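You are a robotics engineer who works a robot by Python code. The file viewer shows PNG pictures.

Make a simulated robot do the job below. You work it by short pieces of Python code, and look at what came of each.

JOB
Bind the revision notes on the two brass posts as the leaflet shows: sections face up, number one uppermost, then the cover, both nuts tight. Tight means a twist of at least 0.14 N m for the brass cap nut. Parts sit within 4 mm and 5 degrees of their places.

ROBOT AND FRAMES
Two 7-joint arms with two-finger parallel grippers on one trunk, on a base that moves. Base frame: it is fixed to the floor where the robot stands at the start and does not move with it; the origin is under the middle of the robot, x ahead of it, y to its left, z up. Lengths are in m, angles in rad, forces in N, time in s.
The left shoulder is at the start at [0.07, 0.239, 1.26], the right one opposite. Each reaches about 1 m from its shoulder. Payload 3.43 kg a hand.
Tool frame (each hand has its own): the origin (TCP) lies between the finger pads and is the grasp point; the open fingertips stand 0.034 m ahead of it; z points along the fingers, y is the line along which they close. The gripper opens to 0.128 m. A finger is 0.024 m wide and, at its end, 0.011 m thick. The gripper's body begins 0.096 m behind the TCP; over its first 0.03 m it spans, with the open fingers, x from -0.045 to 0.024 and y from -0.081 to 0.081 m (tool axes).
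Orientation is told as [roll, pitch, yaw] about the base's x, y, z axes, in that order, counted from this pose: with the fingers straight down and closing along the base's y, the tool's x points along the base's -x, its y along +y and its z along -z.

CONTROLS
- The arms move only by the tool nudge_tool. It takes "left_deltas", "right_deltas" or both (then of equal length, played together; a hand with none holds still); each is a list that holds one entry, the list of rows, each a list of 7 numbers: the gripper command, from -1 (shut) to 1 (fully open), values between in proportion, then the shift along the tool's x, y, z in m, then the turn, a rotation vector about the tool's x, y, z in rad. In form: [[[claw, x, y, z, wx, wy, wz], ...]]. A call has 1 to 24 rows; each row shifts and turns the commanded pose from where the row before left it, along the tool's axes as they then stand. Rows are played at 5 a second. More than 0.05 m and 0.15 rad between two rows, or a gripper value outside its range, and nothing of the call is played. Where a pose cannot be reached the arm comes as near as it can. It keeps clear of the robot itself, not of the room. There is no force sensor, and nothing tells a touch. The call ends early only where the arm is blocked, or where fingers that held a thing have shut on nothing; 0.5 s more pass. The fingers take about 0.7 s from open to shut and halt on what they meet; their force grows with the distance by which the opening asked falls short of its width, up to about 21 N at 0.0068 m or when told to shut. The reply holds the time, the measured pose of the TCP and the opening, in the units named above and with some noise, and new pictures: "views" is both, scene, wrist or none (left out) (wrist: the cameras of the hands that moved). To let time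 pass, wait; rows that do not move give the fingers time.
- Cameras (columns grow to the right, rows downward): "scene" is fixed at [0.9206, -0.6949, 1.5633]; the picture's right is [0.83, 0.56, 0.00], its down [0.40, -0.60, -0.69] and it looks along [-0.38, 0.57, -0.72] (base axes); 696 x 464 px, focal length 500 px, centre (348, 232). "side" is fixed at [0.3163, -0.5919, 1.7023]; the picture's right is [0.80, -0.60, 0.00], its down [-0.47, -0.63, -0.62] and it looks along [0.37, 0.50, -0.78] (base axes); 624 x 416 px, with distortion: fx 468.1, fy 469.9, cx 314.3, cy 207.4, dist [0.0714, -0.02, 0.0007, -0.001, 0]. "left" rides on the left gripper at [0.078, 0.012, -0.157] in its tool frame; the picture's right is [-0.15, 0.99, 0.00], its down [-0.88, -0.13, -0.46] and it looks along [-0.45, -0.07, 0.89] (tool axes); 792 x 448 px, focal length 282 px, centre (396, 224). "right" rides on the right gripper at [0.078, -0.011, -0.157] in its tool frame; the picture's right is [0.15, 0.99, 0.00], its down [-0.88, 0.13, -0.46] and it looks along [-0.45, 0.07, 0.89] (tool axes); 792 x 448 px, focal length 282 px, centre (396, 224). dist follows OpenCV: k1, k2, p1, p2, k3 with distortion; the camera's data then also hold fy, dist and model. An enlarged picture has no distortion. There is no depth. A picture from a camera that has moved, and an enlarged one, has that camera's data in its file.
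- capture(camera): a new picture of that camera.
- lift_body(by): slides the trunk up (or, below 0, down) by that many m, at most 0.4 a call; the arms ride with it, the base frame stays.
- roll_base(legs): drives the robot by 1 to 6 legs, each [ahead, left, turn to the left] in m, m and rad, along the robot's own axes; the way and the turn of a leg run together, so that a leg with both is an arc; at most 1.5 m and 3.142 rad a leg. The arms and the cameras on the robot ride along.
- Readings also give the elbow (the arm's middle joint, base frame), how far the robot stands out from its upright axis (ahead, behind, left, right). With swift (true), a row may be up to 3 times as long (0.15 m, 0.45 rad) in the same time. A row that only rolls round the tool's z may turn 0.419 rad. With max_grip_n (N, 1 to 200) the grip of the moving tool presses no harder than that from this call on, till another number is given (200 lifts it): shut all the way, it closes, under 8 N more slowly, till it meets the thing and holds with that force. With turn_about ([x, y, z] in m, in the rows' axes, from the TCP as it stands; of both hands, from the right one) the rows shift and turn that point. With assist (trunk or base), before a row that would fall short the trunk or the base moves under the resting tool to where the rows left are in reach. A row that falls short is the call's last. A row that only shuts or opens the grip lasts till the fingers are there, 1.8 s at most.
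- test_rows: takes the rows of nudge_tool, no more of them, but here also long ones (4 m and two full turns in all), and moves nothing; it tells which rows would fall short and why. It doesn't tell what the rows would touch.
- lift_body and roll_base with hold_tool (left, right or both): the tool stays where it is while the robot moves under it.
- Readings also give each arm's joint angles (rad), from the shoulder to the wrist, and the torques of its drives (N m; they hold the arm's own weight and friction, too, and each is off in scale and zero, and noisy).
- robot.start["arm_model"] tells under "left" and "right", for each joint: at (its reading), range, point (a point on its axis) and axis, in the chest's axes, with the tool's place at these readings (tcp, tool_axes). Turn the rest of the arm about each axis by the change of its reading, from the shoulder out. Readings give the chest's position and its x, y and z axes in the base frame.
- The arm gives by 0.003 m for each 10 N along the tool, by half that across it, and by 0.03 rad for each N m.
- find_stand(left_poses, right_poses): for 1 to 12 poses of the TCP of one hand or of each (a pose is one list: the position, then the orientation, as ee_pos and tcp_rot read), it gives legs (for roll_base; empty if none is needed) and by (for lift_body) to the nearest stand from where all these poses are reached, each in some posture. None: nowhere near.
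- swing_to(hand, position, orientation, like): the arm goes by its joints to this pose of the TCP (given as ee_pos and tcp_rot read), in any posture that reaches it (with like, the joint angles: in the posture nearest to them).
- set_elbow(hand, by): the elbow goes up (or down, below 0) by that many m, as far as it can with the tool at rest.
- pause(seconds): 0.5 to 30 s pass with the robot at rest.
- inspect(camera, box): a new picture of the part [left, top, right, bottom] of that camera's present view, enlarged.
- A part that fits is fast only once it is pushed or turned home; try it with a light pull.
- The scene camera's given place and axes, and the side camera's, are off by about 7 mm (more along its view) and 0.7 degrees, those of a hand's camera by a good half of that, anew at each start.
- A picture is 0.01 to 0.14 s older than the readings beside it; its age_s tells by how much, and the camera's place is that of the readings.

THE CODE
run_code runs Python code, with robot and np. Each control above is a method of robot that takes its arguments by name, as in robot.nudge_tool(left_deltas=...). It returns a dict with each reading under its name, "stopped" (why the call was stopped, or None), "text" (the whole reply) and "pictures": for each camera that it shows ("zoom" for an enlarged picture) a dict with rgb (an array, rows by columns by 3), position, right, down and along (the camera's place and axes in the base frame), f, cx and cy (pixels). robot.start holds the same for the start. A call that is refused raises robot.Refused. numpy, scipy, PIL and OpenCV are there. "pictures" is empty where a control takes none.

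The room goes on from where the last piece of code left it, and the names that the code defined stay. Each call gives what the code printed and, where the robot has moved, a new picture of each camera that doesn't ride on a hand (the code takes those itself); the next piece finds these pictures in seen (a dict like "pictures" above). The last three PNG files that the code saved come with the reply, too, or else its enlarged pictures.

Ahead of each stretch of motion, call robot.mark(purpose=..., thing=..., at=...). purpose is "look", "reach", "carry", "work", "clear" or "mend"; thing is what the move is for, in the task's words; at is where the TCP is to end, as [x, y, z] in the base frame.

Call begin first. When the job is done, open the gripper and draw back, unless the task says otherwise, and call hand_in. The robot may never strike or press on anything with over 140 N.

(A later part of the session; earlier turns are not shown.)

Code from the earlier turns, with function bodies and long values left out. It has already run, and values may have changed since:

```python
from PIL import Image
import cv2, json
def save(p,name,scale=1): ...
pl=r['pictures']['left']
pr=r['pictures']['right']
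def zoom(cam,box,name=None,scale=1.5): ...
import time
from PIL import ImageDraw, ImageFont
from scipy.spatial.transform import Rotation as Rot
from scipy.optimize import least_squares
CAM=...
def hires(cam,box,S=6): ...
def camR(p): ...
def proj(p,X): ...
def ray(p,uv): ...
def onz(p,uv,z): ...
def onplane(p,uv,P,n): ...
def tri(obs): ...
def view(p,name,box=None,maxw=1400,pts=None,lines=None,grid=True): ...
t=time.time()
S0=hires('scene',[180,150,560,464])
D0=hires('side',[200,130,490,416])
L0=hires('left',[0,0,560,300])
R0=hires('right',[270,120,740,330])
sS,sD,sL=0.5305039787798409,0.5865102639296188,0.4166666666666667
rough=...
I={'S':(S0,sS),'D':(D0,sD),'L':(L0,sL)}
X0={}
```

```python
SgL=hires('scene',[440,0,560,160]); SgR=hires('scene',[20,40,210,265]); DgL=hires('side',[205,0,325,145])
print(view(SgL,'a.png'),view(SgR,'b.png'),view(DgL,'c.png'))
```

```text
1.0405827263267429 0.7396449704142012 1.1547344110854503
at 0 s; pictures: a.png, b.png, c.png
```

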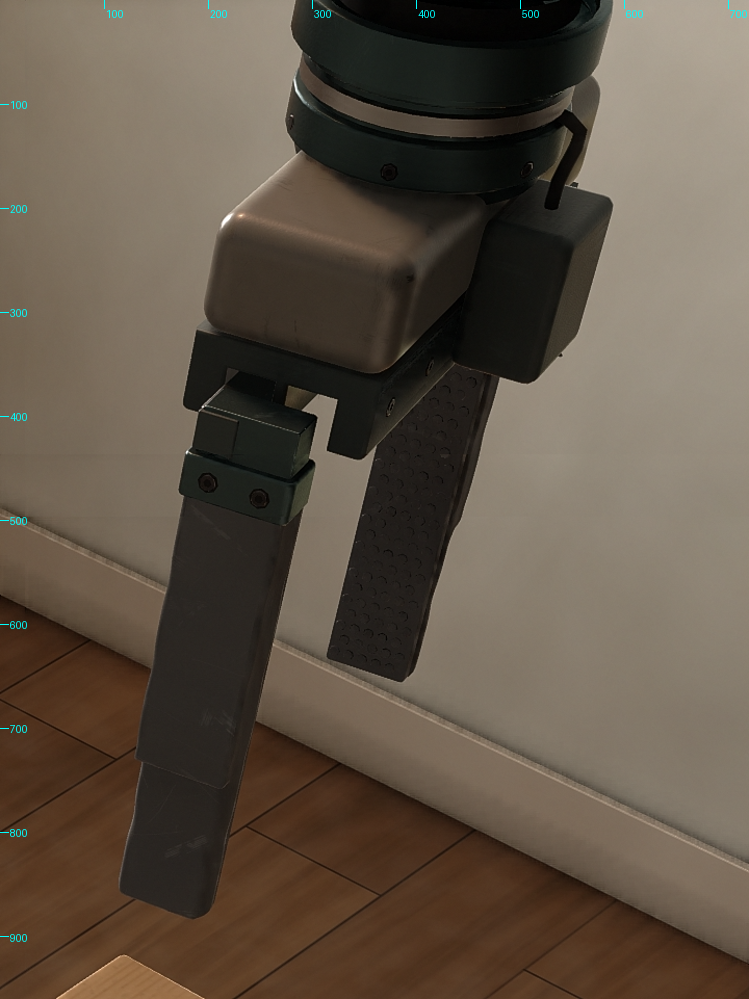

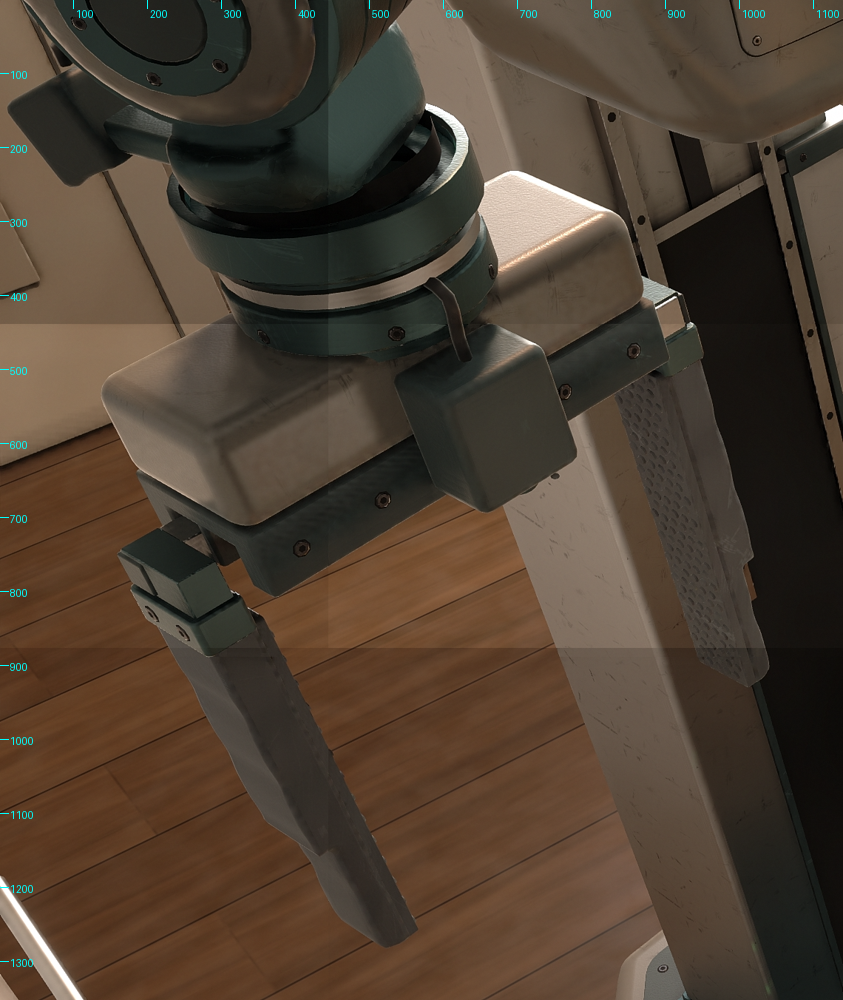

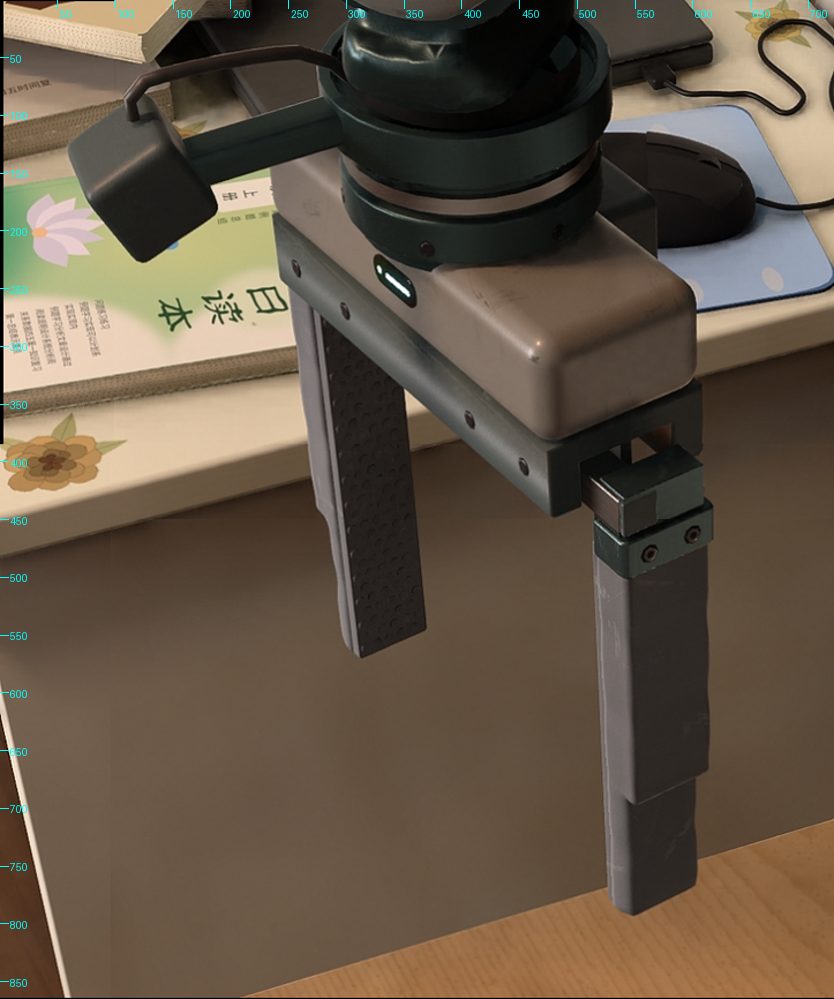

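```python
RT0=np.diag([-1.,1,-1])
def toolR(rpy): return Rot.from_euler('xyz',rpy).as_matrix()@RT0
def toolrpy(R): return Rot.from_matrix(R@RT0.T).as_euler('xyz')
r=robot.capture(camera='left'); print(r.keys()); print(r['text'])
st=robot.start
print(st['left_ee_pos'],st['left_tcp_rot'],st['left_joint angles'])
for i in range(4):
    r=robot.capture(camera='left'); p=r['pictures']['left']; print(p['position'].tolist(),p['along'].tolist(),p['right'].tolist(),p['f'])
for h,P in (('left',L0),('right',R0)):
    R=toolR(st[h+'_tcp_rot']); t=np.array(st[h+'_ee_pos'])
    print(R.T@(P['position']-t)); print((R.T@camR(P)).T)
```

```text
dict_keys(['stopped', 'text', 'taken', 'pictures'])
taken
[0.6998, 0.0475, 1.1121] [0.001, 0.001, 0.001] [1.841, 0.243, -1.805, 1.26, -1.271, 1.496, -2.164]
[0.6232, 0.0608, 1.269] [0.4493, -0.0661, -0.8909] [0.1462, 0.9893, 0.0003] 281.5
[0.6232, 0.0608, 1.269] [0.4493, -0.0661, -0.8909] [0.1462, 0.9893, 0.0003] 281.5
[0.6232, 0.0608, 1.269] [0.4493, -0.0661, -0.8909] [0.1462, 0.9893, 0.0003] 281.5
[0.6232, 0.0608, 1.269] [0.4493, -0.0661, -0.8909] [0.1462, 0.9893, 0.0003] 281.5
[ 0.0767  0.0135 -0.1568]
[[-0.1471  0.9891  0.0005]
 [-0.8807 -0.1308 -0.4552]
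 [-0.4502 -0.0675  0.8904]]
[ 0.0787 -0.0113 -0.1535]
[[ 0.1461  0.9893  0.0016]
 [-0.8797  0.1307 -0.4572]
 [-0.4525  0.0654  0.8894]]
at 0 s; pictures: none, as the robot has not moved
```

```python
sR=0.49645390070921985
OBS={}  # (img,name)->uv
IM={'S':S0,'D':D0,'L':L0,'R':R0,'SgL':SgL,'SgR':SgR,'DgL':DgL}
for k,v in rough.items():
    for c,uv in v.items(): OBS[c,k]=np.array(uv)/I[c][1]
for k,uv in dict(bc_nl=(1061,480),bd_nl=(1200,477),tb_nl=(1365,518),re_trf=(313,480),gr_trf=(355,385),gr_brf=(362,238),bd_nr=(325,148),p1t=(1007,590)).items(): OBS['R',k]=np.array(uv)/sR
for k,uv in dict(gr_trf=(87,403),bd_nr=(48,581),gr_brf=(143,582)).items(): OBS['S',k]=np.array(uv)/sS
def patches(items,name,h=25,z=5,cols=5):
    n=len(items); rows=(n+cols-1)//cols; w=2*h*z
    out=Image.new('RGB',(cols*w,rows*w))
    for i,(p,uv,lab) in enumerate(items):
        M=np.array([[z,0,(0.5-uv[0])*z+w/2-0.5],[0,z,(0.5-uv[1])*z+w/2-0.5]])
        a=cv2.warpAffine(p['rgb'],M,(w,w),flags=cv2.INTER_CUBIC).astype(float)
        a=255*(np.clip(a/max(np.percentile(a,99.5),1),0,1))**0.8
        im=Image.fromarray(a.astype(np.uint8)); d=ImageDraw.Draw(im)
        c=w/2
        for dx,dy in ((1,0),(-1,0),(0,1),(0,-1)): d.line([(c+4*dx,c+4*dy),(c+14*dx,c+14*dy)],fill=(0,255,0))
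        d.text((3,3),lab,fill=(0,255,255)); d.rectangle([0,0,w-1,w-1],outline=(0,0,0))
        out.paste(im,((i%cols)*w,(i//cols)*w))
    out.save(name)
skip=('nut1','nut2','p1b','p2b','tb_nl','bd_nl','bd_fl','bd_fr','bd_nr')
KS={}
for c,n in zip('SDL','abc'):
    KS[n]=[k for k in OBS if (k[0]==c or (c=='L' and k[0]=='R')) and k[1] not in skip]
    patches([(IM[k[0]],OBS[k],k[0]+' '+k[1]) for k in KS[n]],n+'.png')
```

```text
at 0 s; pictures: a.png, b.png, c.png
```

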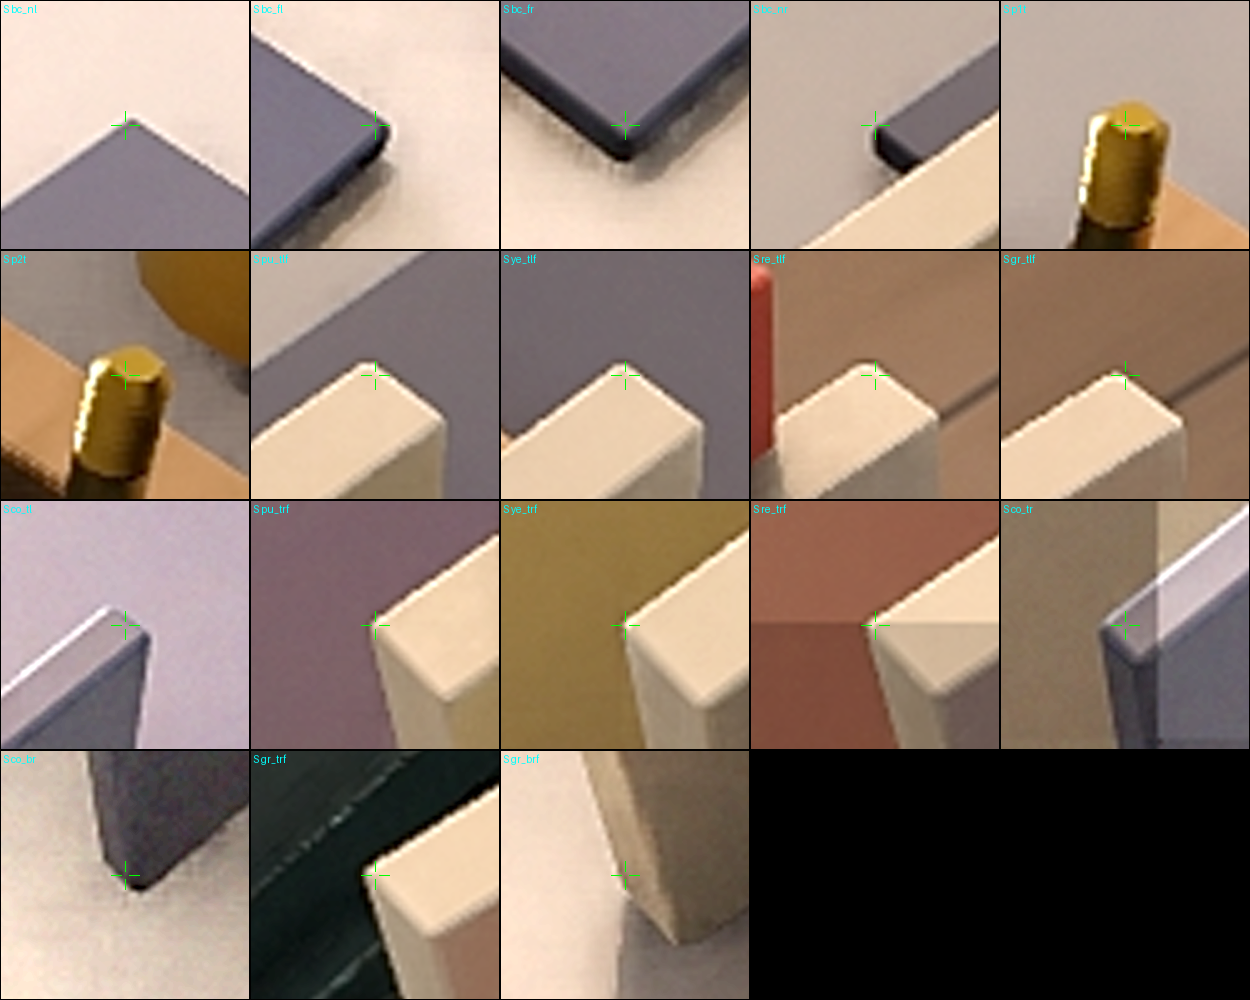

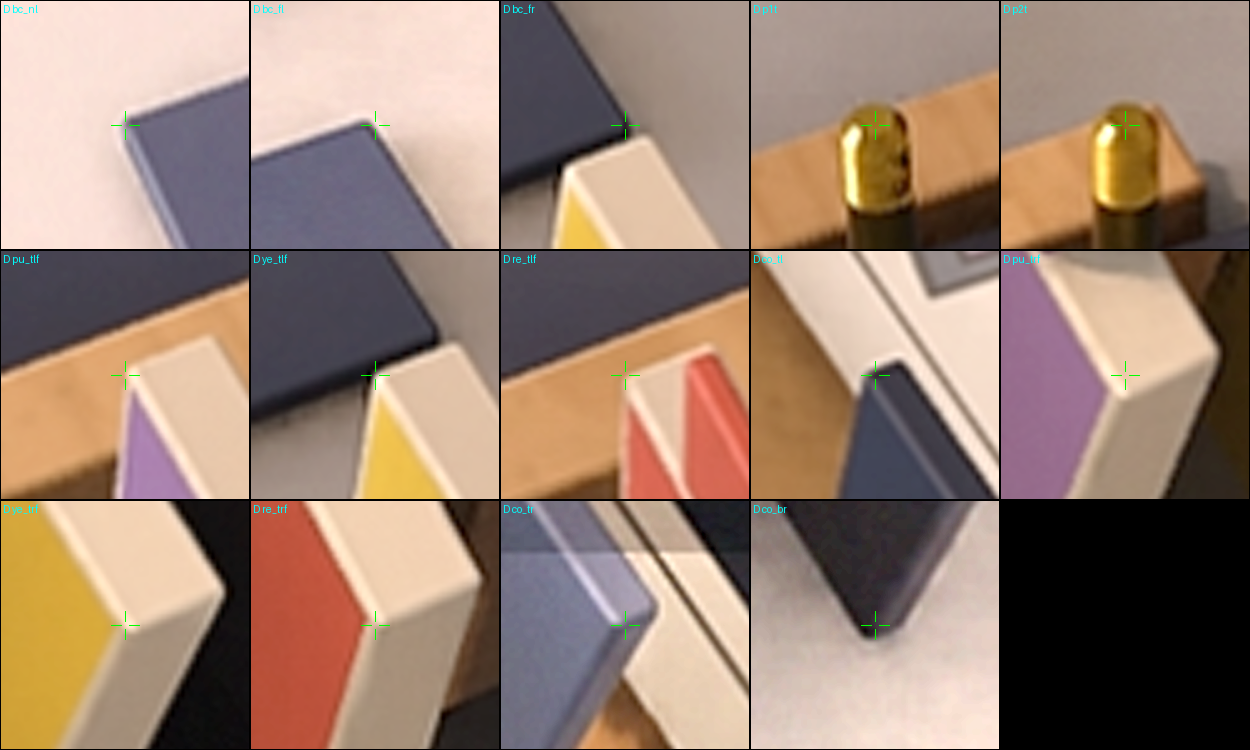

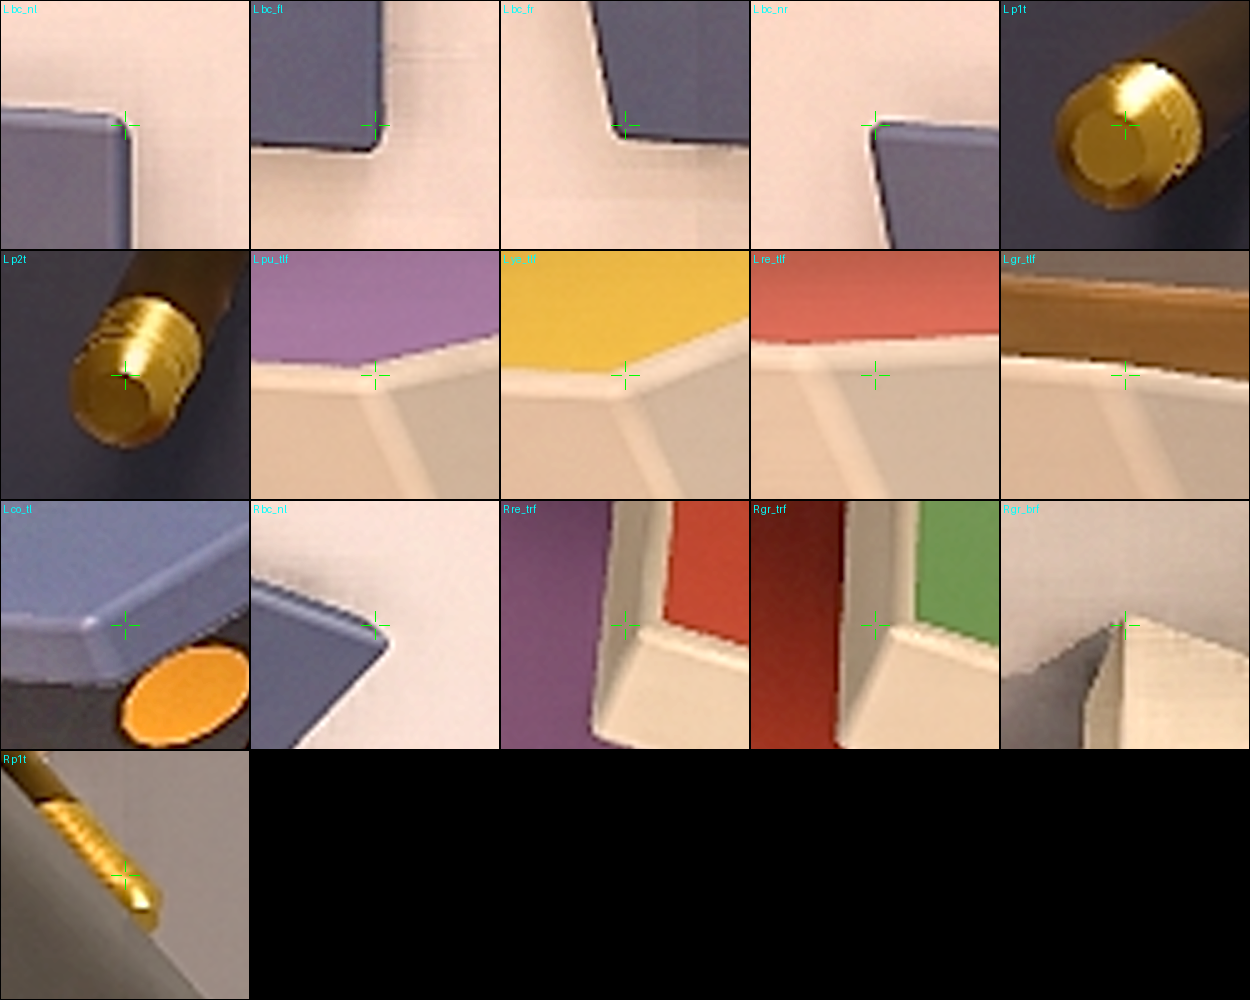

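```python
def refine(keys,picks,z=5,w=250,cols=5,O=None):
    O=OBS if O is None else O
    for i,(k,q) in enumerate(zip(keys,picks)):
        if q is None: O.pop(k); continue
        c=np.array([(i%cols)*w+w/2,(i//cols)*w+w/2]); O[k]=O[k]+(np.array(q)-c)/z
refine(KS['a'],[(132,119),(390,127),(625,140),(874,127),(1133,113),(135,362),(368,362),(623,362),(863,362),(1117,370),(110,605),(370,626),(624,624),(866,625),(1101,627),(105,860),(363,873),(622,887)])
refine(KS['b'],[(124,120),(371,117),(628,125),(875,116),(1125,116),(128,369),(374,373),(623,378),(865,374),(1120,396),(123,632),(372,623),(617,626),(865,640)])
refine(KS['c'],[(122,122),(380,153),(614,139),(869,130),(1111,153),(122,403),(370,388),(620,393),(805,363),(1108,380),(91,626),(388,643),(652,632),(902,632),(1124,614),(153,915)])
# finger pad tip corners: name f{hand}{sx}{sy}
sa,sb,sc=1.0405827263267429,0.7396449704142012,1.1547344110854503
F={('SgL','fL++'):np.array((326,658))/sa,('SgL','fL-+'):np.array((405,681))/sa,
('DgL','fL++'):np.array((360,657))/sc,('DgL','fL-+'):np.array((426,629))/sc,
('SgR','fR++'):np.array((700,659))/sb,('SgR','fR-+'):np.array((749,686))/sb,('SgR','fR--'):np.array((417,929))/sb,
('L','fL++'):np.array((1200,426))/sL,('L','fL-+'):np.array((1201,498))/sL,('L','fL+-'):np.array((762,489))/sL,('L','fL--'):np.array((783,556))/sL,
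('R','fR++'):np.array((641,246))/sR,('R','fR-+'):np.array((616,326))/sR,('R','fR+-'):np.array((111,164))/sR,('R','fR--'):np.array((111,256))/sR}
OBS.update(F); KF=list(F)
patches([(IM[k[0]],OBS[k],k[0]+' '+k[1]) for k in KF],'a.png')
```

```text
at 0 s; pictures: a.png
```

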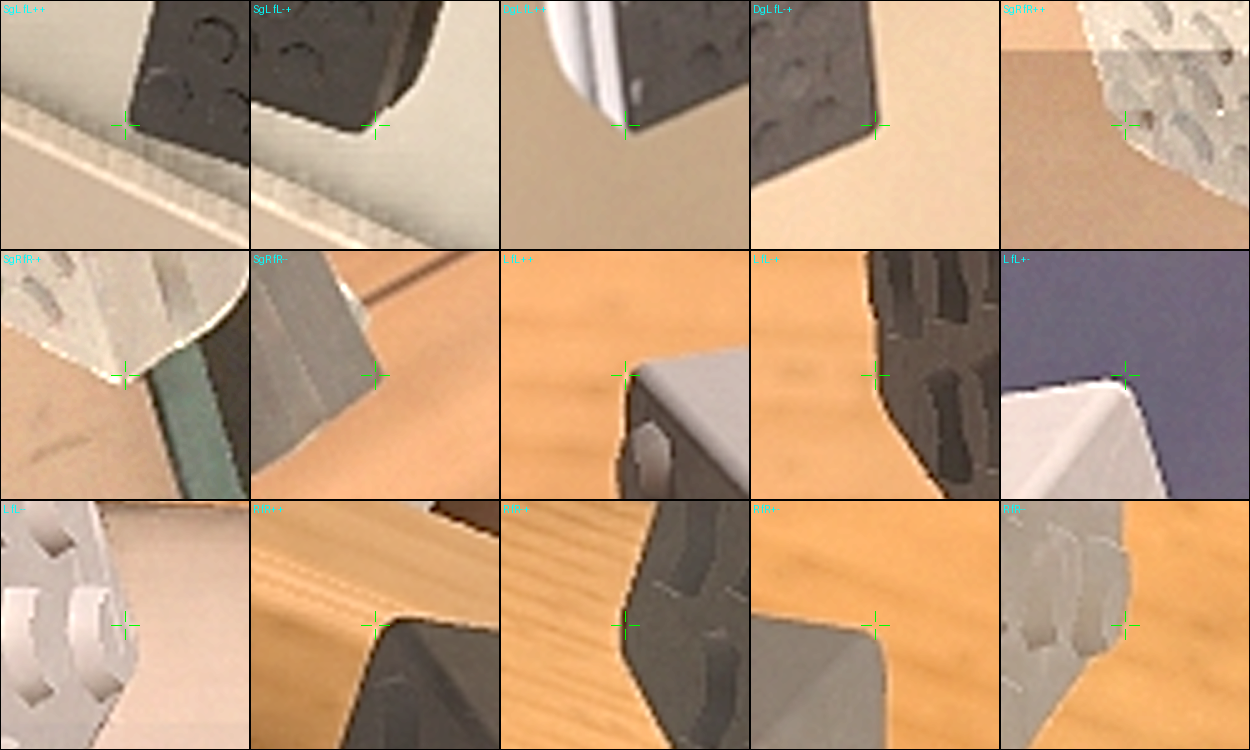

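```python
refine(KF,[(126,128),(362,137),(628,137),(880,132),(1120,138),(118,385),(385,378),(628,364),(876,400),(1128,381),(142,665),(385,616),(617,645),(886,632),(1124,620)])
LgL=hires('left',[170,260,610,350]); RgR=hires('right',[170,280,630,380])
IM.update(LgL=LgL,RgR=RgR)
def conv(pfrom,uv,pto): return np.array([(uv[0]-pfrom['cx'])/pfrom['f']*pto['f']+pto['cx'],(uv[1]-pfrom['cy'])/pfrom['f']*pto['f']+pto['cy']])
G={}
for i,q in enumerate([(288,497),(409,483),(725,447),(865,430)]): G['LgL','sL%d'%i]=conv(pl,np.array(q)/1.5,LgL)
for i,q in enumerate([(297,458),(443,476),(775,515),(901,529)]): G['RgR','sR%d'%i]=conv(pr,np.array(q)/1.5,RgR)
for i,q in enumerate([(524,466),(469,419),(345,310),(296,268)]): G['DgL','sL%d'%i]=np.array(q)/sc
OBS.update(G); KG=list(G)
patches([(IM[k[0]],OBS[k],k[0]+' '+k[1]) for k in KG[:8]],'a.png',h=75,z=2,cols=4)
patches([(IM[k[0]],OBS[k],k[0]+' '+k[1]) for k in KG[8:]],'b.png')
print(L0['f'],R0['f'],S0['f'],D0['f'])
```

```text
1688.8 1688.8 3002.0 2822.6
at 0 s; pictures: a.png, b.png
```

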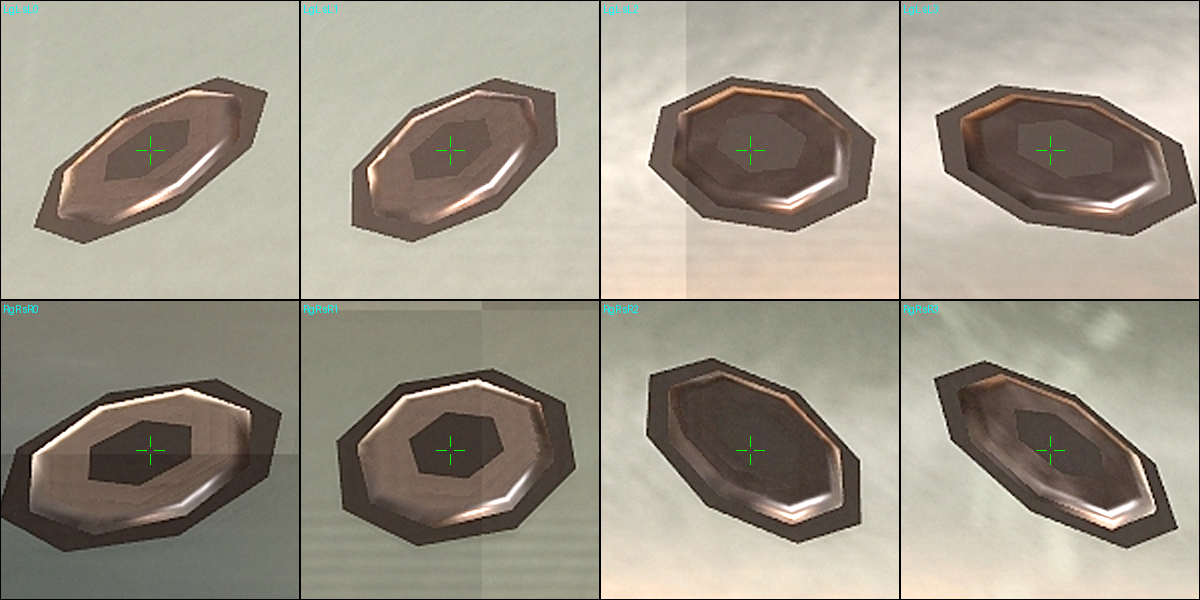

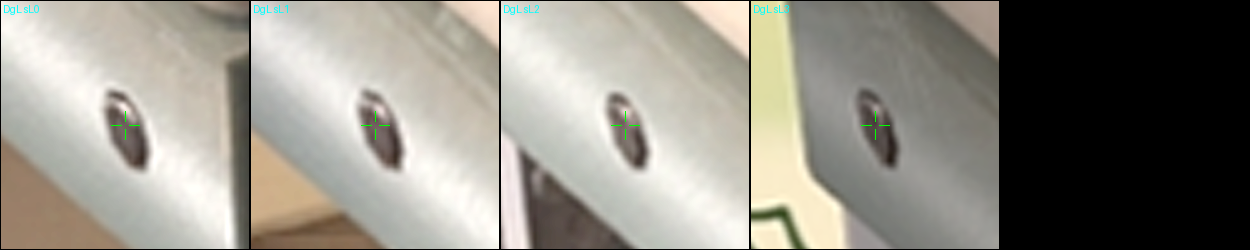

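```python
refine(KG[:8],[(151,160),(454,160),(762,154),(1066,160),(140,465),(456,457),(753,450),(1056,454)],z=2,w=300,cols=4)
refine(KG[8:],[(127,130),(382,130),(628,130),(878,128)])
# nominal hand-eye
def nomHE(h):
    s=1 if h=='left' else -1
    Rm=np.array([[-0.1468*s,0.9892,0],[-0.8807,-0.1307*s,-0.4553],[-0.4504,-0.0668*s,0.8903]]).T
    u,_,vt=np.linalg.svd(Rm)
    return u@vt,np.array([0.078,0.0115*s,-0.157])
def tool_from_cam(p):
    Rm,tm=nomHE(p['cam']); R=camR(p)@Rm.T; return R,np.array(p['position'])-R@tm
CAL={c:np.zeros(6) for c in CAM}
def cal(p,C=None):
    d=(CAL if C is None else C)[p['cam']]; R=camR(p); q=dict(p)
    q['position']=np.array(p['position'])+R@d[:3]; R2=R@Rot.from_rotvec(d[3:]).as_matrix()
    q['right'],q['down'],q['along']=R2.T; return q
Rz=lambda a:Rot.from_euler('z',a).as_matrix()
Rx=lambda a:Rot.from_euler('x',a).as_matrix()
Ry=lambda a:Rot.from_euler('y',a).as_matrix()
P0=dict(scene=np.zeros(6),side=np.zeros(6),left=np.zeros(6),right=np.zeros(6),
 jig=np.array([0.683,-0.087,0.852,-0.215]),bc=np.array([0.108,0.083]),post=np.array([0.04,0.069,0.033]),
 sec=np.array([0.105,0.148]),scr=np.array([0.024,0.052,0.028,-0.104]),fin=np.array([0.012,0.064,0.034]),
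 gr=np.array([-0.1,-0.27,0]),re=np.array([-0.05,-0.27,0]),pu=np.array([0,-0.27,0.]),ye=np.array([0.05,-0.27,0]),co=np.array([0.1,-0.27,0]),cov=np.array([0.108,0.152]),
 gr_brf=np.array([-0.1,-0.375,-0.003]),co_br=np.array([0.1,-0.375,-0.003]))
def pack(P): return np.concatenate([P[k] for k in P0])
def unpack(x):
    P={};i=0
    for k in P0: n=len(P0[k]); P[k]=x[i:i+n]; i+=n
    return P
TL0=tool_from_cam(L0); TR0=tool_from_cam(R0)
def point(P,n):
    J=lambda q:P['jig'][:3]+Rz(P['jig'][3])@np.array(q)
    if n[:3]=='bc_': return J([P['bc'][0]*(1 if n[3]=='f' else -1),P['bc'][1]*(1 if n[4]=='l' else -1),0])
    if n in('p1t','p2t'): return J([P['post'][0]*(1 if n[1]=='2' else -1),P['post'][1],P['post'][2]])
    if n in('gr_brf','co_br'): return J(P[n])
    if n[:2] in('gr','re','pu','ye','co'):
        d=P['cov'] if n[:2]=='co' else P['sec']; s=1 if n[4]=='l' else -1; q=P[n[:2]]
        return J([q[0]-s*d[0]*q[2],q[1]+s*d[0],d[1]])
    R,t=TL0 if n[1]=='L' else TR0
    if n[0]=='f': return t+R@(P['fin']*[1 if n[2]=='+' else -1,1 if n[3]=='+' else -1,1])
    if n[0]=='s':
        s=P['scr']; return t+R@np.array([s[0],[-s[1],-s[2],s[2],s[1]][int(n[2])],s[3]])
keys=[k for k in OBS if k[1] not in skip]
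def res(x):
    P=unpack(x); ims={k:cal(v,P) for k,v in IM.items()}; out=[]
    for k in keys:
        sg=1.0
        if k[1][0] in 'fs' and IM[k[0]]['cam'] in('left','right'): sg=2.5
        out+=list((proj(ims[k[0]],point(P,k[1]))-OBS[k])/sg)
    for c in CAM:
        s=1 if c in('scene','side') else 0.55
        out+=list(P[c][:3]/(0.005*s))+list(P[c][3:]/(0.008*s))
    out+=list((P['fin']-[0.012,0.064,0.034])/0.0005)
    return np.array(out)
sol=least_squares(res,pack(P0),x_scale=0.001,loss='soft_l1'); P=unpack(sol.x)
sd=unpack(np.sqrt(np.diag(np.linalg.inv(sol.jac.T@sol.jac))))
for k in P: print(k,P[k],sd[k])
rr=res(sol.x)
print({k:np.round(rr[2*i:2*i+2],1).tolist() for i,k in enumerate(keys) if np.abs(rr[2*i:2*i+2]).max()>1.2}); print(np.sqrt(np.mean(rr**2)))
print(TL0,TR0)
```

```text
scene [ 0.0007 -0.0041 -0.0055  0.009  -0.0024 -0.0099] [0.001  0.0011 0.0007 0.0013 0.0011 0.0006]
side [ 0.0007  0.0001  0.005   0.0013 -0.0018 -0.0039] [0.0011 0.0012 0.0007 0.0012 0.0012 0.0009]
left [ 0.0023  0.0019 -0.0052 -0.0033 -0.0001  0.0057] [0.0002 0.0003 0.0006 0.001  0.001  0.0008]
right [-0.0007 -0.0024 -0.0019 -0.0037  0.0035 -0.0085] [0.0001 0.0004 0.0006 0.0012 0.0007 0.0009]
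jig [ 0.6804 -0.084   0.8631 -0.2125] [0.0003 0.0002 0.0006 0.001 ]
bc [0.1079 0.0829] [0.0001 0.0001]
post [0.0401 0.0682 0.0361] [0.0001 0.0002 0.0003]
sec [0.1049 0.1452] [0.0001 0.0003]
scr [ 0.0234  0.0536  0.0294 -0.1049] [0.0003 0.0002 0.0001 0.0006]
fin [0.0117 0.0649 0.0341] [0.0001 0.0001 0.0005]
gr [-0.1031 -0.2736 -0.0004] [0.0003 0.0002 0.002 ]
re [-0.055  -0.2737  0.0001] [0.0003 0.0002 0.0016]
pu [-0.0068 -0.2738  0.0002] [0.0003 0.0002 0.0016]
ye [ 0.0412 -0.2737 -0.0003] [0.0003 0.0002 0.0016]
co [ 0.0909 -0.2738  0.0006] [0.0003 0.0002 0.0015]
cov [0.108  0.1483] [0.0001 0.0003]
gr_brf [-0.1025 -0.3788 -0.0027] [0.0005 0.0003 0.0006]
co_br [ 0.0911 -0.3815 -0.0029] [0.0004 0.0003 0.0006]
{('R', 'bc_nl'): [5.1, -0.5], ('R', 're_trf'): [-1.6, 0.0], ('R', 'p1t'): [-0.4, 1.6], ('S', 'gr_trf'): [0.5, -1.7]}
0.6493817605890247
(array([[-1.    , -0.0006, -0.0012],
       [-0.0006,  1.    ,  0.0005],
       [ 0.0012,  0.0005, -1.    ]]), array([0.701 , 0.0494, 1.1119])) (array([[-1.    ,  0.0007,  0.0003],
       [ 0.0007,  1.    , -0.0003],
       [-0.0003, -0.0003, -1.    ]]), array([ 0.4122, -0.4391,  1.1175]))
at 0 s; pictures: none, as the robot has not moved
```

```python
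for c in CAM: CAL[c]=P[c].copy()
JO=P['jig'][:3].copy(); JR=Rz(P['jig'][3])
J=lambda q:JO+np.asarray(q,float)@JR.T
Ji=lambda X:(np.asarray(X,float)-JO)@JR
cS,cD,cL,cR=cal(S0),cal(D0),cal(L0),cal(R0)
CI={'S':(cS,sS),'D':(cD,sD),'L':(cL,sL),'R':(cR,sR)}
def T(**v):
    X,e=tri([(CI[c][0],np.array(uv)/CI[c][1]) for c,uv in v.items()]); return Ji(X),np.array(e)
for k in skip:
    o=[(cal(IM[c]),OBS[c,k]) for c in 'SDLR' if (c,k) in OBS]; X,e=tri(o); print(k,Ji(X),np.array(e))
print('near fence outer left top',T(S=(668,187),D=(192,343),L=(792,113),R=(1014,450)))
print('near fence outer right top',T(S=(593,236),D=(229,424),L=(654,102),R=(918,411)))
print('near fence inner right top',T(S=(601,241),D=(243,420),L=(657,126)))
print('right fence near',T(S=(598,341),L=(557,239)))
print('divider top',Ji(onplane(cS,np.array((668,574))/sS,J([0.104,0,0]),JR[:,0])),Ji(onplane(cS,np.array((663,632))/sS,J([0,0,-0.003]),JR[:,2])),Ji(onplane(cS,np.array((455,814))/sS,J([0,0,-0.003]),JR[:,2])))
print('divider0',Ji(onz(cR,np.array((429,247))/sR,JO[2]-0.003)),Ji(onplane(cR,np.array((434,286))/sR,J([-0.112,0,0]),JR[:,0])))
for n,u,a,b in (('gr',-0.1,(189,317),(266,271)),('re',-0.052,(420,267),(489,222)),('pu',-0.004,(222,502),(306,446)),('ye',0.044,(477,440),(550,386))):
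    print('tab',n,Ji(onplane(cS,np.array(a)/sS,J([u,0,0]),JR[:,0])),Ji(onplane(cS,np.array(b)/sS,J([u,0,0]),JR[:,0])))
print('leaflet bottom left',T(S=(1017,476),D=(609,234)))
sc0=dict(st['pictures']['scene'],cam='scene'); prc=cal(dict(pr,cam='right'))
zs=dict(zoom('side',[0,0,624,416]),cam='side')
view(zs,'b.png',maxw=1248); view(sc0,'a.png',maxw=1392)
```

```text
nut1 [0.0219 0.1181 0.0092] [0.18 0.33 0.32]
nut2 [0.1055 0.115  0.0096] [0.27 0.46 0.59]
p1b [-0.0402  0.0677  0.0018] [0.27 0.61 0.45]
p2b [0.04   0.0677 0.0016] [0.16 0.19 0.13]
tb_nl [-0.1493  0.311  -0.0164] [1.02 0.19 0.49 1.25]
bd_nl [-0.1392  0.1672 -0.0054] [0.93 0.29 0.7  0.98]
bd_fl [ 0.1388  0.1667 -0.0044] [0.57 0.38 0.62]
bd_fr [ 0.1394 -0.4121 -0.0042] [0.23 0.23]
bd_nr [-0.14   -0.4131 -0.0064] [0.17 0.17]
near fence outer left top (array([-0.1178,  0.0337,  0.0037]), array([0.36, 0.58, 0.83, 0.81]))
near fence outer right top (array([-0.1187, -0.0334,  0.0027]), array([0.78, 2.46, 0.53, 2.93]))
near fence inner right top (array([-0.1098, -0.0333,  0.0055]), array([1.38, 0.36, 1.09]))
right fence near (array([-0.0546, -0.0932,  0.0045]), array([0.01, 0.01]))
divider top [ 0.104  -0.2071  0.0564] [ 0.102  -0.2031 -0.003 ] [ 0.1018 -0.3434 -0.003 ]
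divider0 [-0.1099 -0.3433 -0.003 ] [-0.112  -0.3448  0.0505]
tab gr [-0.1    -0.3217  0.1618] [-0.1    -0.2778  0.1611]
tab re [-0.052  -0.223   0.1612] [-0.052  -0.1786  0.1614]
tab pu [-0.004  -0.3719  0.163 ] [-0.004  -0.3282  0.1619]
tab ye [ 0.044  -0.273   0.1623] [ 0.044  -0.2295  0.1627]
leaflet bottom left (array([ 0.1668,  0.0151, -0.0093]), array([0.24, 0.24]))
at 0 s; pictures: b.png, a.png
```

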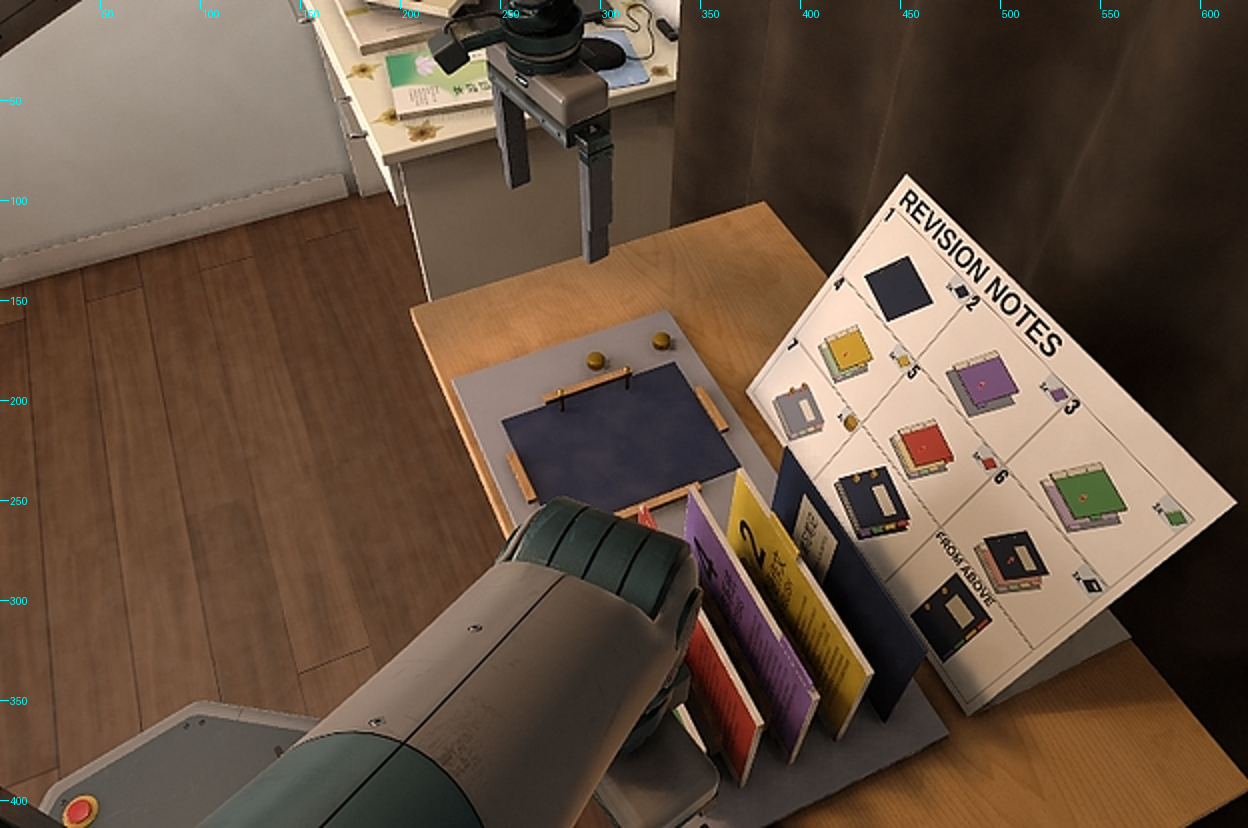

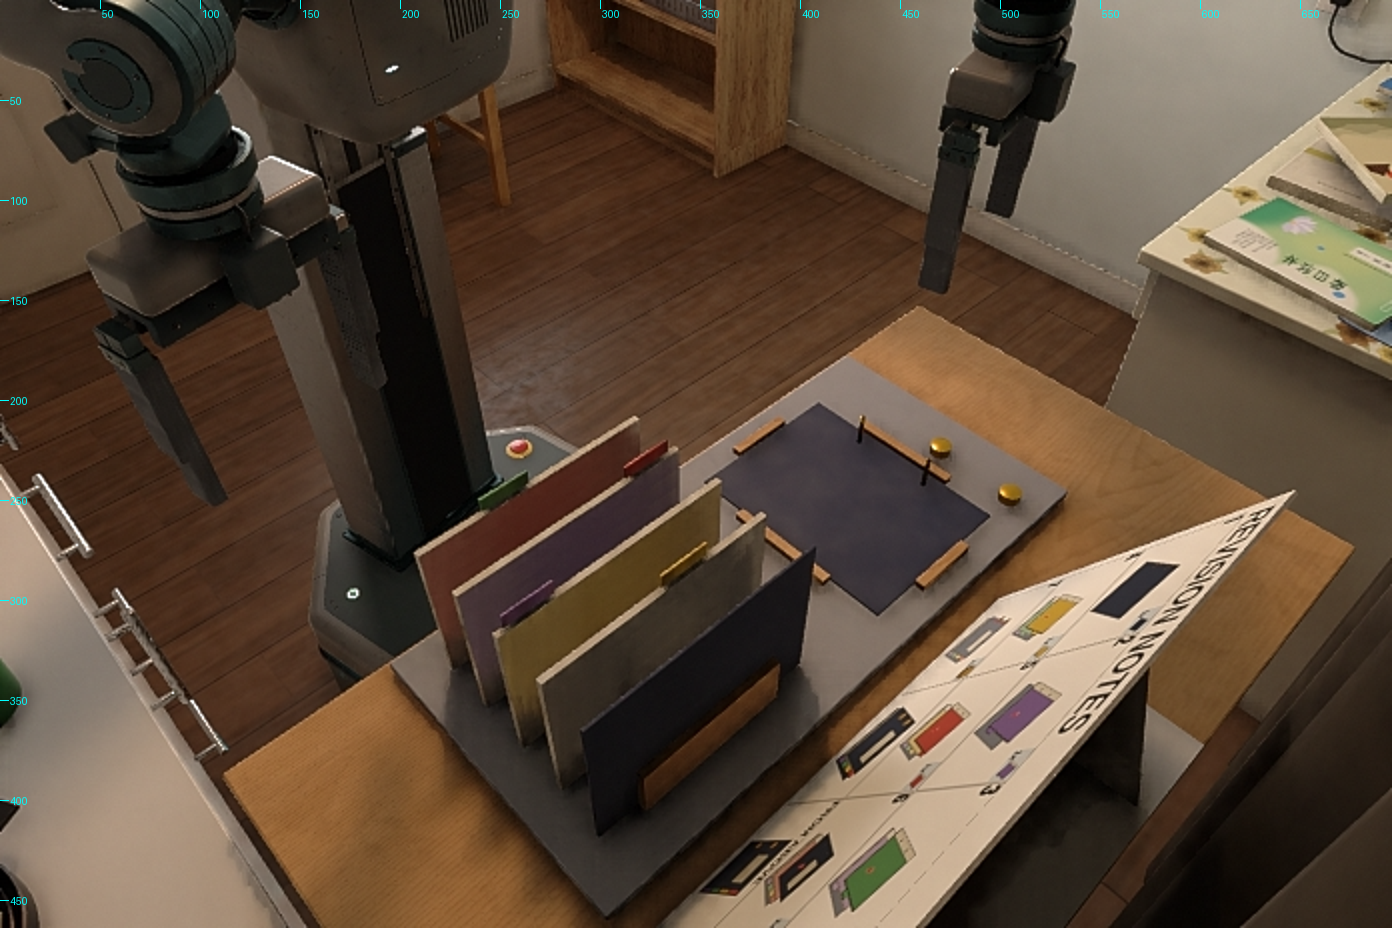

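```python
CI.update(s=(cal(sc0),2.),d=(cal(zs),2.),r=(prc,1.5))
print('leaflet top left',T(s=(1293,491),d=(906,174)))
print('leaflet bottom right',Ji(onz(cal(zs),(968/2,713/2),JO[2]-0.01)),'top right',Ji(onz(cal(zs),(1237/2,502/2),JO[2]+T(s=(1293,491),d=(906,174))[0][2])))
print('table near right',T(s=(224,775),r=(433,189)))
for z in (0.85,0.9,0.95):
    print(z,'counter edge scene',onz(cal(sc0),(0,235),z),onz(cal(sc0),(150,464),z),' right cam',onz(prc,(462/1.5,0),z),onz(prc,(414/1.5,268/1.5),z),'kettle base',onz(prc,(235/1.5,60/1.5),z),onz(prc,(303/1.5,60/1.5),z),onz(cal(sc0),(19,455),z), 'green',onz(cal(sc0),(8,355),z))
print('handle end',T(s=(224,750),r=(543,178)))
zoom('right',[0,0,400,260],'a.png',1.6); zoom('scene',[0,280,200,464],'b.png',1.3);
```

```text
leaflet top left (array([0.3163, 0.0136, 0.2516]), array([0.58, 0.58]))
leaflet bottom right [ 0.1692 -0.4035 -0.01  ] top right [ 0.3172 -0.4062  0.2516]
table near right (array([-0.1498, -0.5573, -0.0185]), array([0.13, 0.13]))
0.85 counter edge scene [-0.0324 -0.5162  0.85  ] [ 0.5576 -0.6405  0.85  ]  right cam [ 0.2646 -0.5699  0.85  ] [ 0.4984 -0.6166  0.85  ] kettle base [ 0.3354 -0.7596  0.85  ] [ 0.3265 -0.7026  0.85  ] [ 0.3976 -0.7357  0.85  ] green [ 0.2355 -0.6567  0.85  ]
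0.9 counter edge scene [ 0.0338 -0.5287  0.9   ] [ 0.5828 -0.6443  0.9   ]  right cam [ 0.2724 -0.556   0.9   ] [ 0.4787 -0.5972  0.9   ] kettle base [ 0.3349 -0.7233  0.9   ] [ 0.327  -0.6731  0.9   ] [ 0.434  -0.7329  0.9   ] green [ 0.2832 -0.6594  0.9   ]
0.95 counter edge scene [ 0.1001 -0.5411  0.95  ] [ 0.6081 -0.6481  0.95  ]  right cam [ 0.2803 -0.5421  0.95  ] [ 0.4591 -0.5778  0.95  ] kettle base [ 0.3344 -0.6871  0.95  ] [ 0.3276 -0.6435  0.95  ] [ 0.4704 -0.73    0.95  ] green [ 0.3308 -0.6621  0.95  ]
handle end (array([-0.1946, -0.5056, -0.0584]), array([42.34, 42.34]))
at 0 s; pictures: a.png, b.png
```

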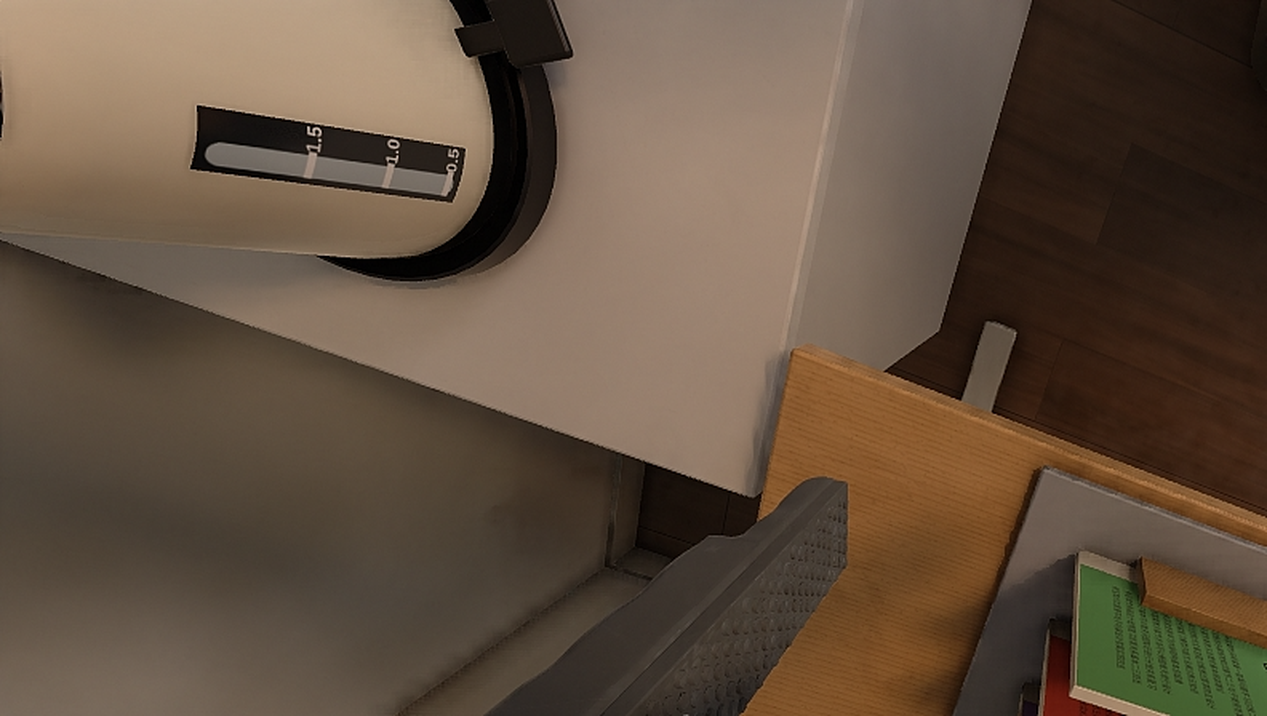

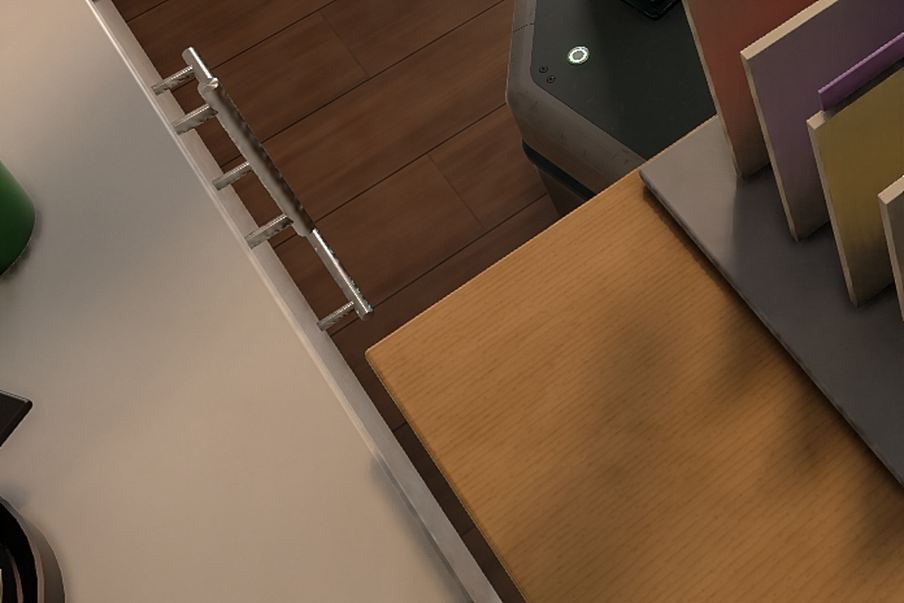

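```python
from scipy.spatial.transform import Slerp
from scipy.interpolate import CubicSpline, PchipInterpolator
AM=st['arm_model']
def fk(h,q,rd,full=False):
    m=AM[h]; R=np.eye(3); t=np.zeros(3); pts=[]
    for i in range(7):
        a=np.array(m['axis'][i]); a/=np.linalg.norm(a); p=np.array(m['point'][i])
        pts.append(R@p+t)
        Ri=Rot.from_rotvec(a*(q[i]-m['at'][i])).as_matrix(); t=R@(p-Ri@p)+t; R=R@Ri
    C=np.array(rd['chest axes']).T; c=np.array(rd['chest position'])
    Rt=C@R@np.array(m['tool_axes']).T; tt=c+C@(R@np.array(m['tcp'])+t)
    if full: return Rt,tt,[c+C@p for p in pts]
    return Rt,tt
for h in('left','right'): print(fk(h,st[h+'_joint angles'],st))
# section frame: a top of page, b spine, n face ; origin = midpoint of holes, mid thickness
RACK=np.array([[0,1,0],[0,0,-1],[-1,0,0]],float).T
def graspR(phi):
    z=np.array([np.cos(phi),np.sin(phi),0]); x=np.array([np.sin(phi),-np.cos(phi),0]); return np.array([x,np.cross(z,x),z]).T
PHI=np.radians(25); GR=graspR(PHI); Gt=np.array([-0.094,-0.098,0])
print(GR)
def mul(A,B): return A[0]@B[0],A[0]@B[1]+A[1]
def inv(A): return A[0].T,-A[0].T@A[1]
TJ=(JR,JO)
def rackpose(u,hb=0.012): return mul(TJ,(RACK,np.array([u,-0.2737,-0.003+hb])))
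def rows_from(cur,poses):
    rows=[]
    for R,t,g in poses:
        d=mul(inv(cur),(R,t)); rows.append([float(g)]+d[1].tolist()+Rot.from_matrix(d[0]).as_rotvec().tolist()); cur=(R,t)
    return rows
gw=lambda w:2*w/0.128-1
G0=(GR,Gt)
Tg=mul(rackpose(-0.0038),G0); Tp=mul(mul(TJ,(np.eye(3),np.array([0,0.068,0.045]))),G0)
print(Tg[1],toolrpy(Tg[0]),Tp[1],toolrpy(Tp[0]))
poses=[(Tg[0],Tg[1]-0.07*Tg[0][:,2],0),(*Tg,0),(Tg[0],Tg[1]+[0,0,0.18],0),(Tp[0],Tp[1]+[0,0,0.05],0),(Tp[0],Tp[1]-[0,0,0.028],0),(Tp[0],Tp[1]-[0,0,0.028]-0.07*Tp[0][:,2],0)]
rows=rows_from(TR0,poses); print(np.array(rows))
r=robot.test_rows(right_deltas=[rows]); print(r)
```

```text
(array([[-1.    , -0.0027,  0.0015],
       [-0.0027,  1.    ,  0.0004],
       [-0.0015,  0.0004, -1.    ]]), array([0.6946, 0.0509, 1.1136]))
(array([[-1.    , -0.0008,  0.0025],
       [-0.0008,  1.    ,  0.0002],
       [-0.0025,  0.0002, -1.    ]]), array([ 0.4076, -0.4379,  1.1208]))
[[ 0.4226  0.      0.9063]
 [-0.9063  0.      0.4226]
 [ 0.     -1.      0.    ]]
[ 0.5991 -0.4427  0.9701] [ 0.      1.1345 -1.7833] [ 0.5821 -0.0935  0.9081] [-1.5708  0.      1.7947]
[[ 0.     -0.1736 -0.0654  0.1179 -0.9978  0.8065  1.5663]
 [ 0.      0.     -0.      0.07    0.      0.      0.    ]
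 [ 0.      0.1631  0.     -0.0761  0.      0.      0.    ]
 [ 0.     -0.0313 -0.0902  0.3872 -0.5849  1.2092  1.6069]
 [ 0.      0.      0.078   0.      0.      0.      0.    ]
 [ 0.      0.      0.     -0.07    0.      0.      0.    ]]
{'stopped': None, 'text': 'right hand would fall short: row 1, 2, 4, 5, 6 (row 1: joint 1 at its end (1 is at the shoulder); short by 0.005 m and 0.052 rad; another posture of the arm reaches the last pose; with assist the robot looks for a place from which the rows are in reach)', 'right hand would fall short': 'row 1, 2, 4, 5, 6 (row 1: joint 1 at its end (1 is at the shoulder); short by 0.005 m and 0.052 rad; another posture of the arm reaches the last pose; with assist the robot looks for a place from which the rows are in reach)', 'pictures': {}}
at 0 s; pictures: scene, side
```

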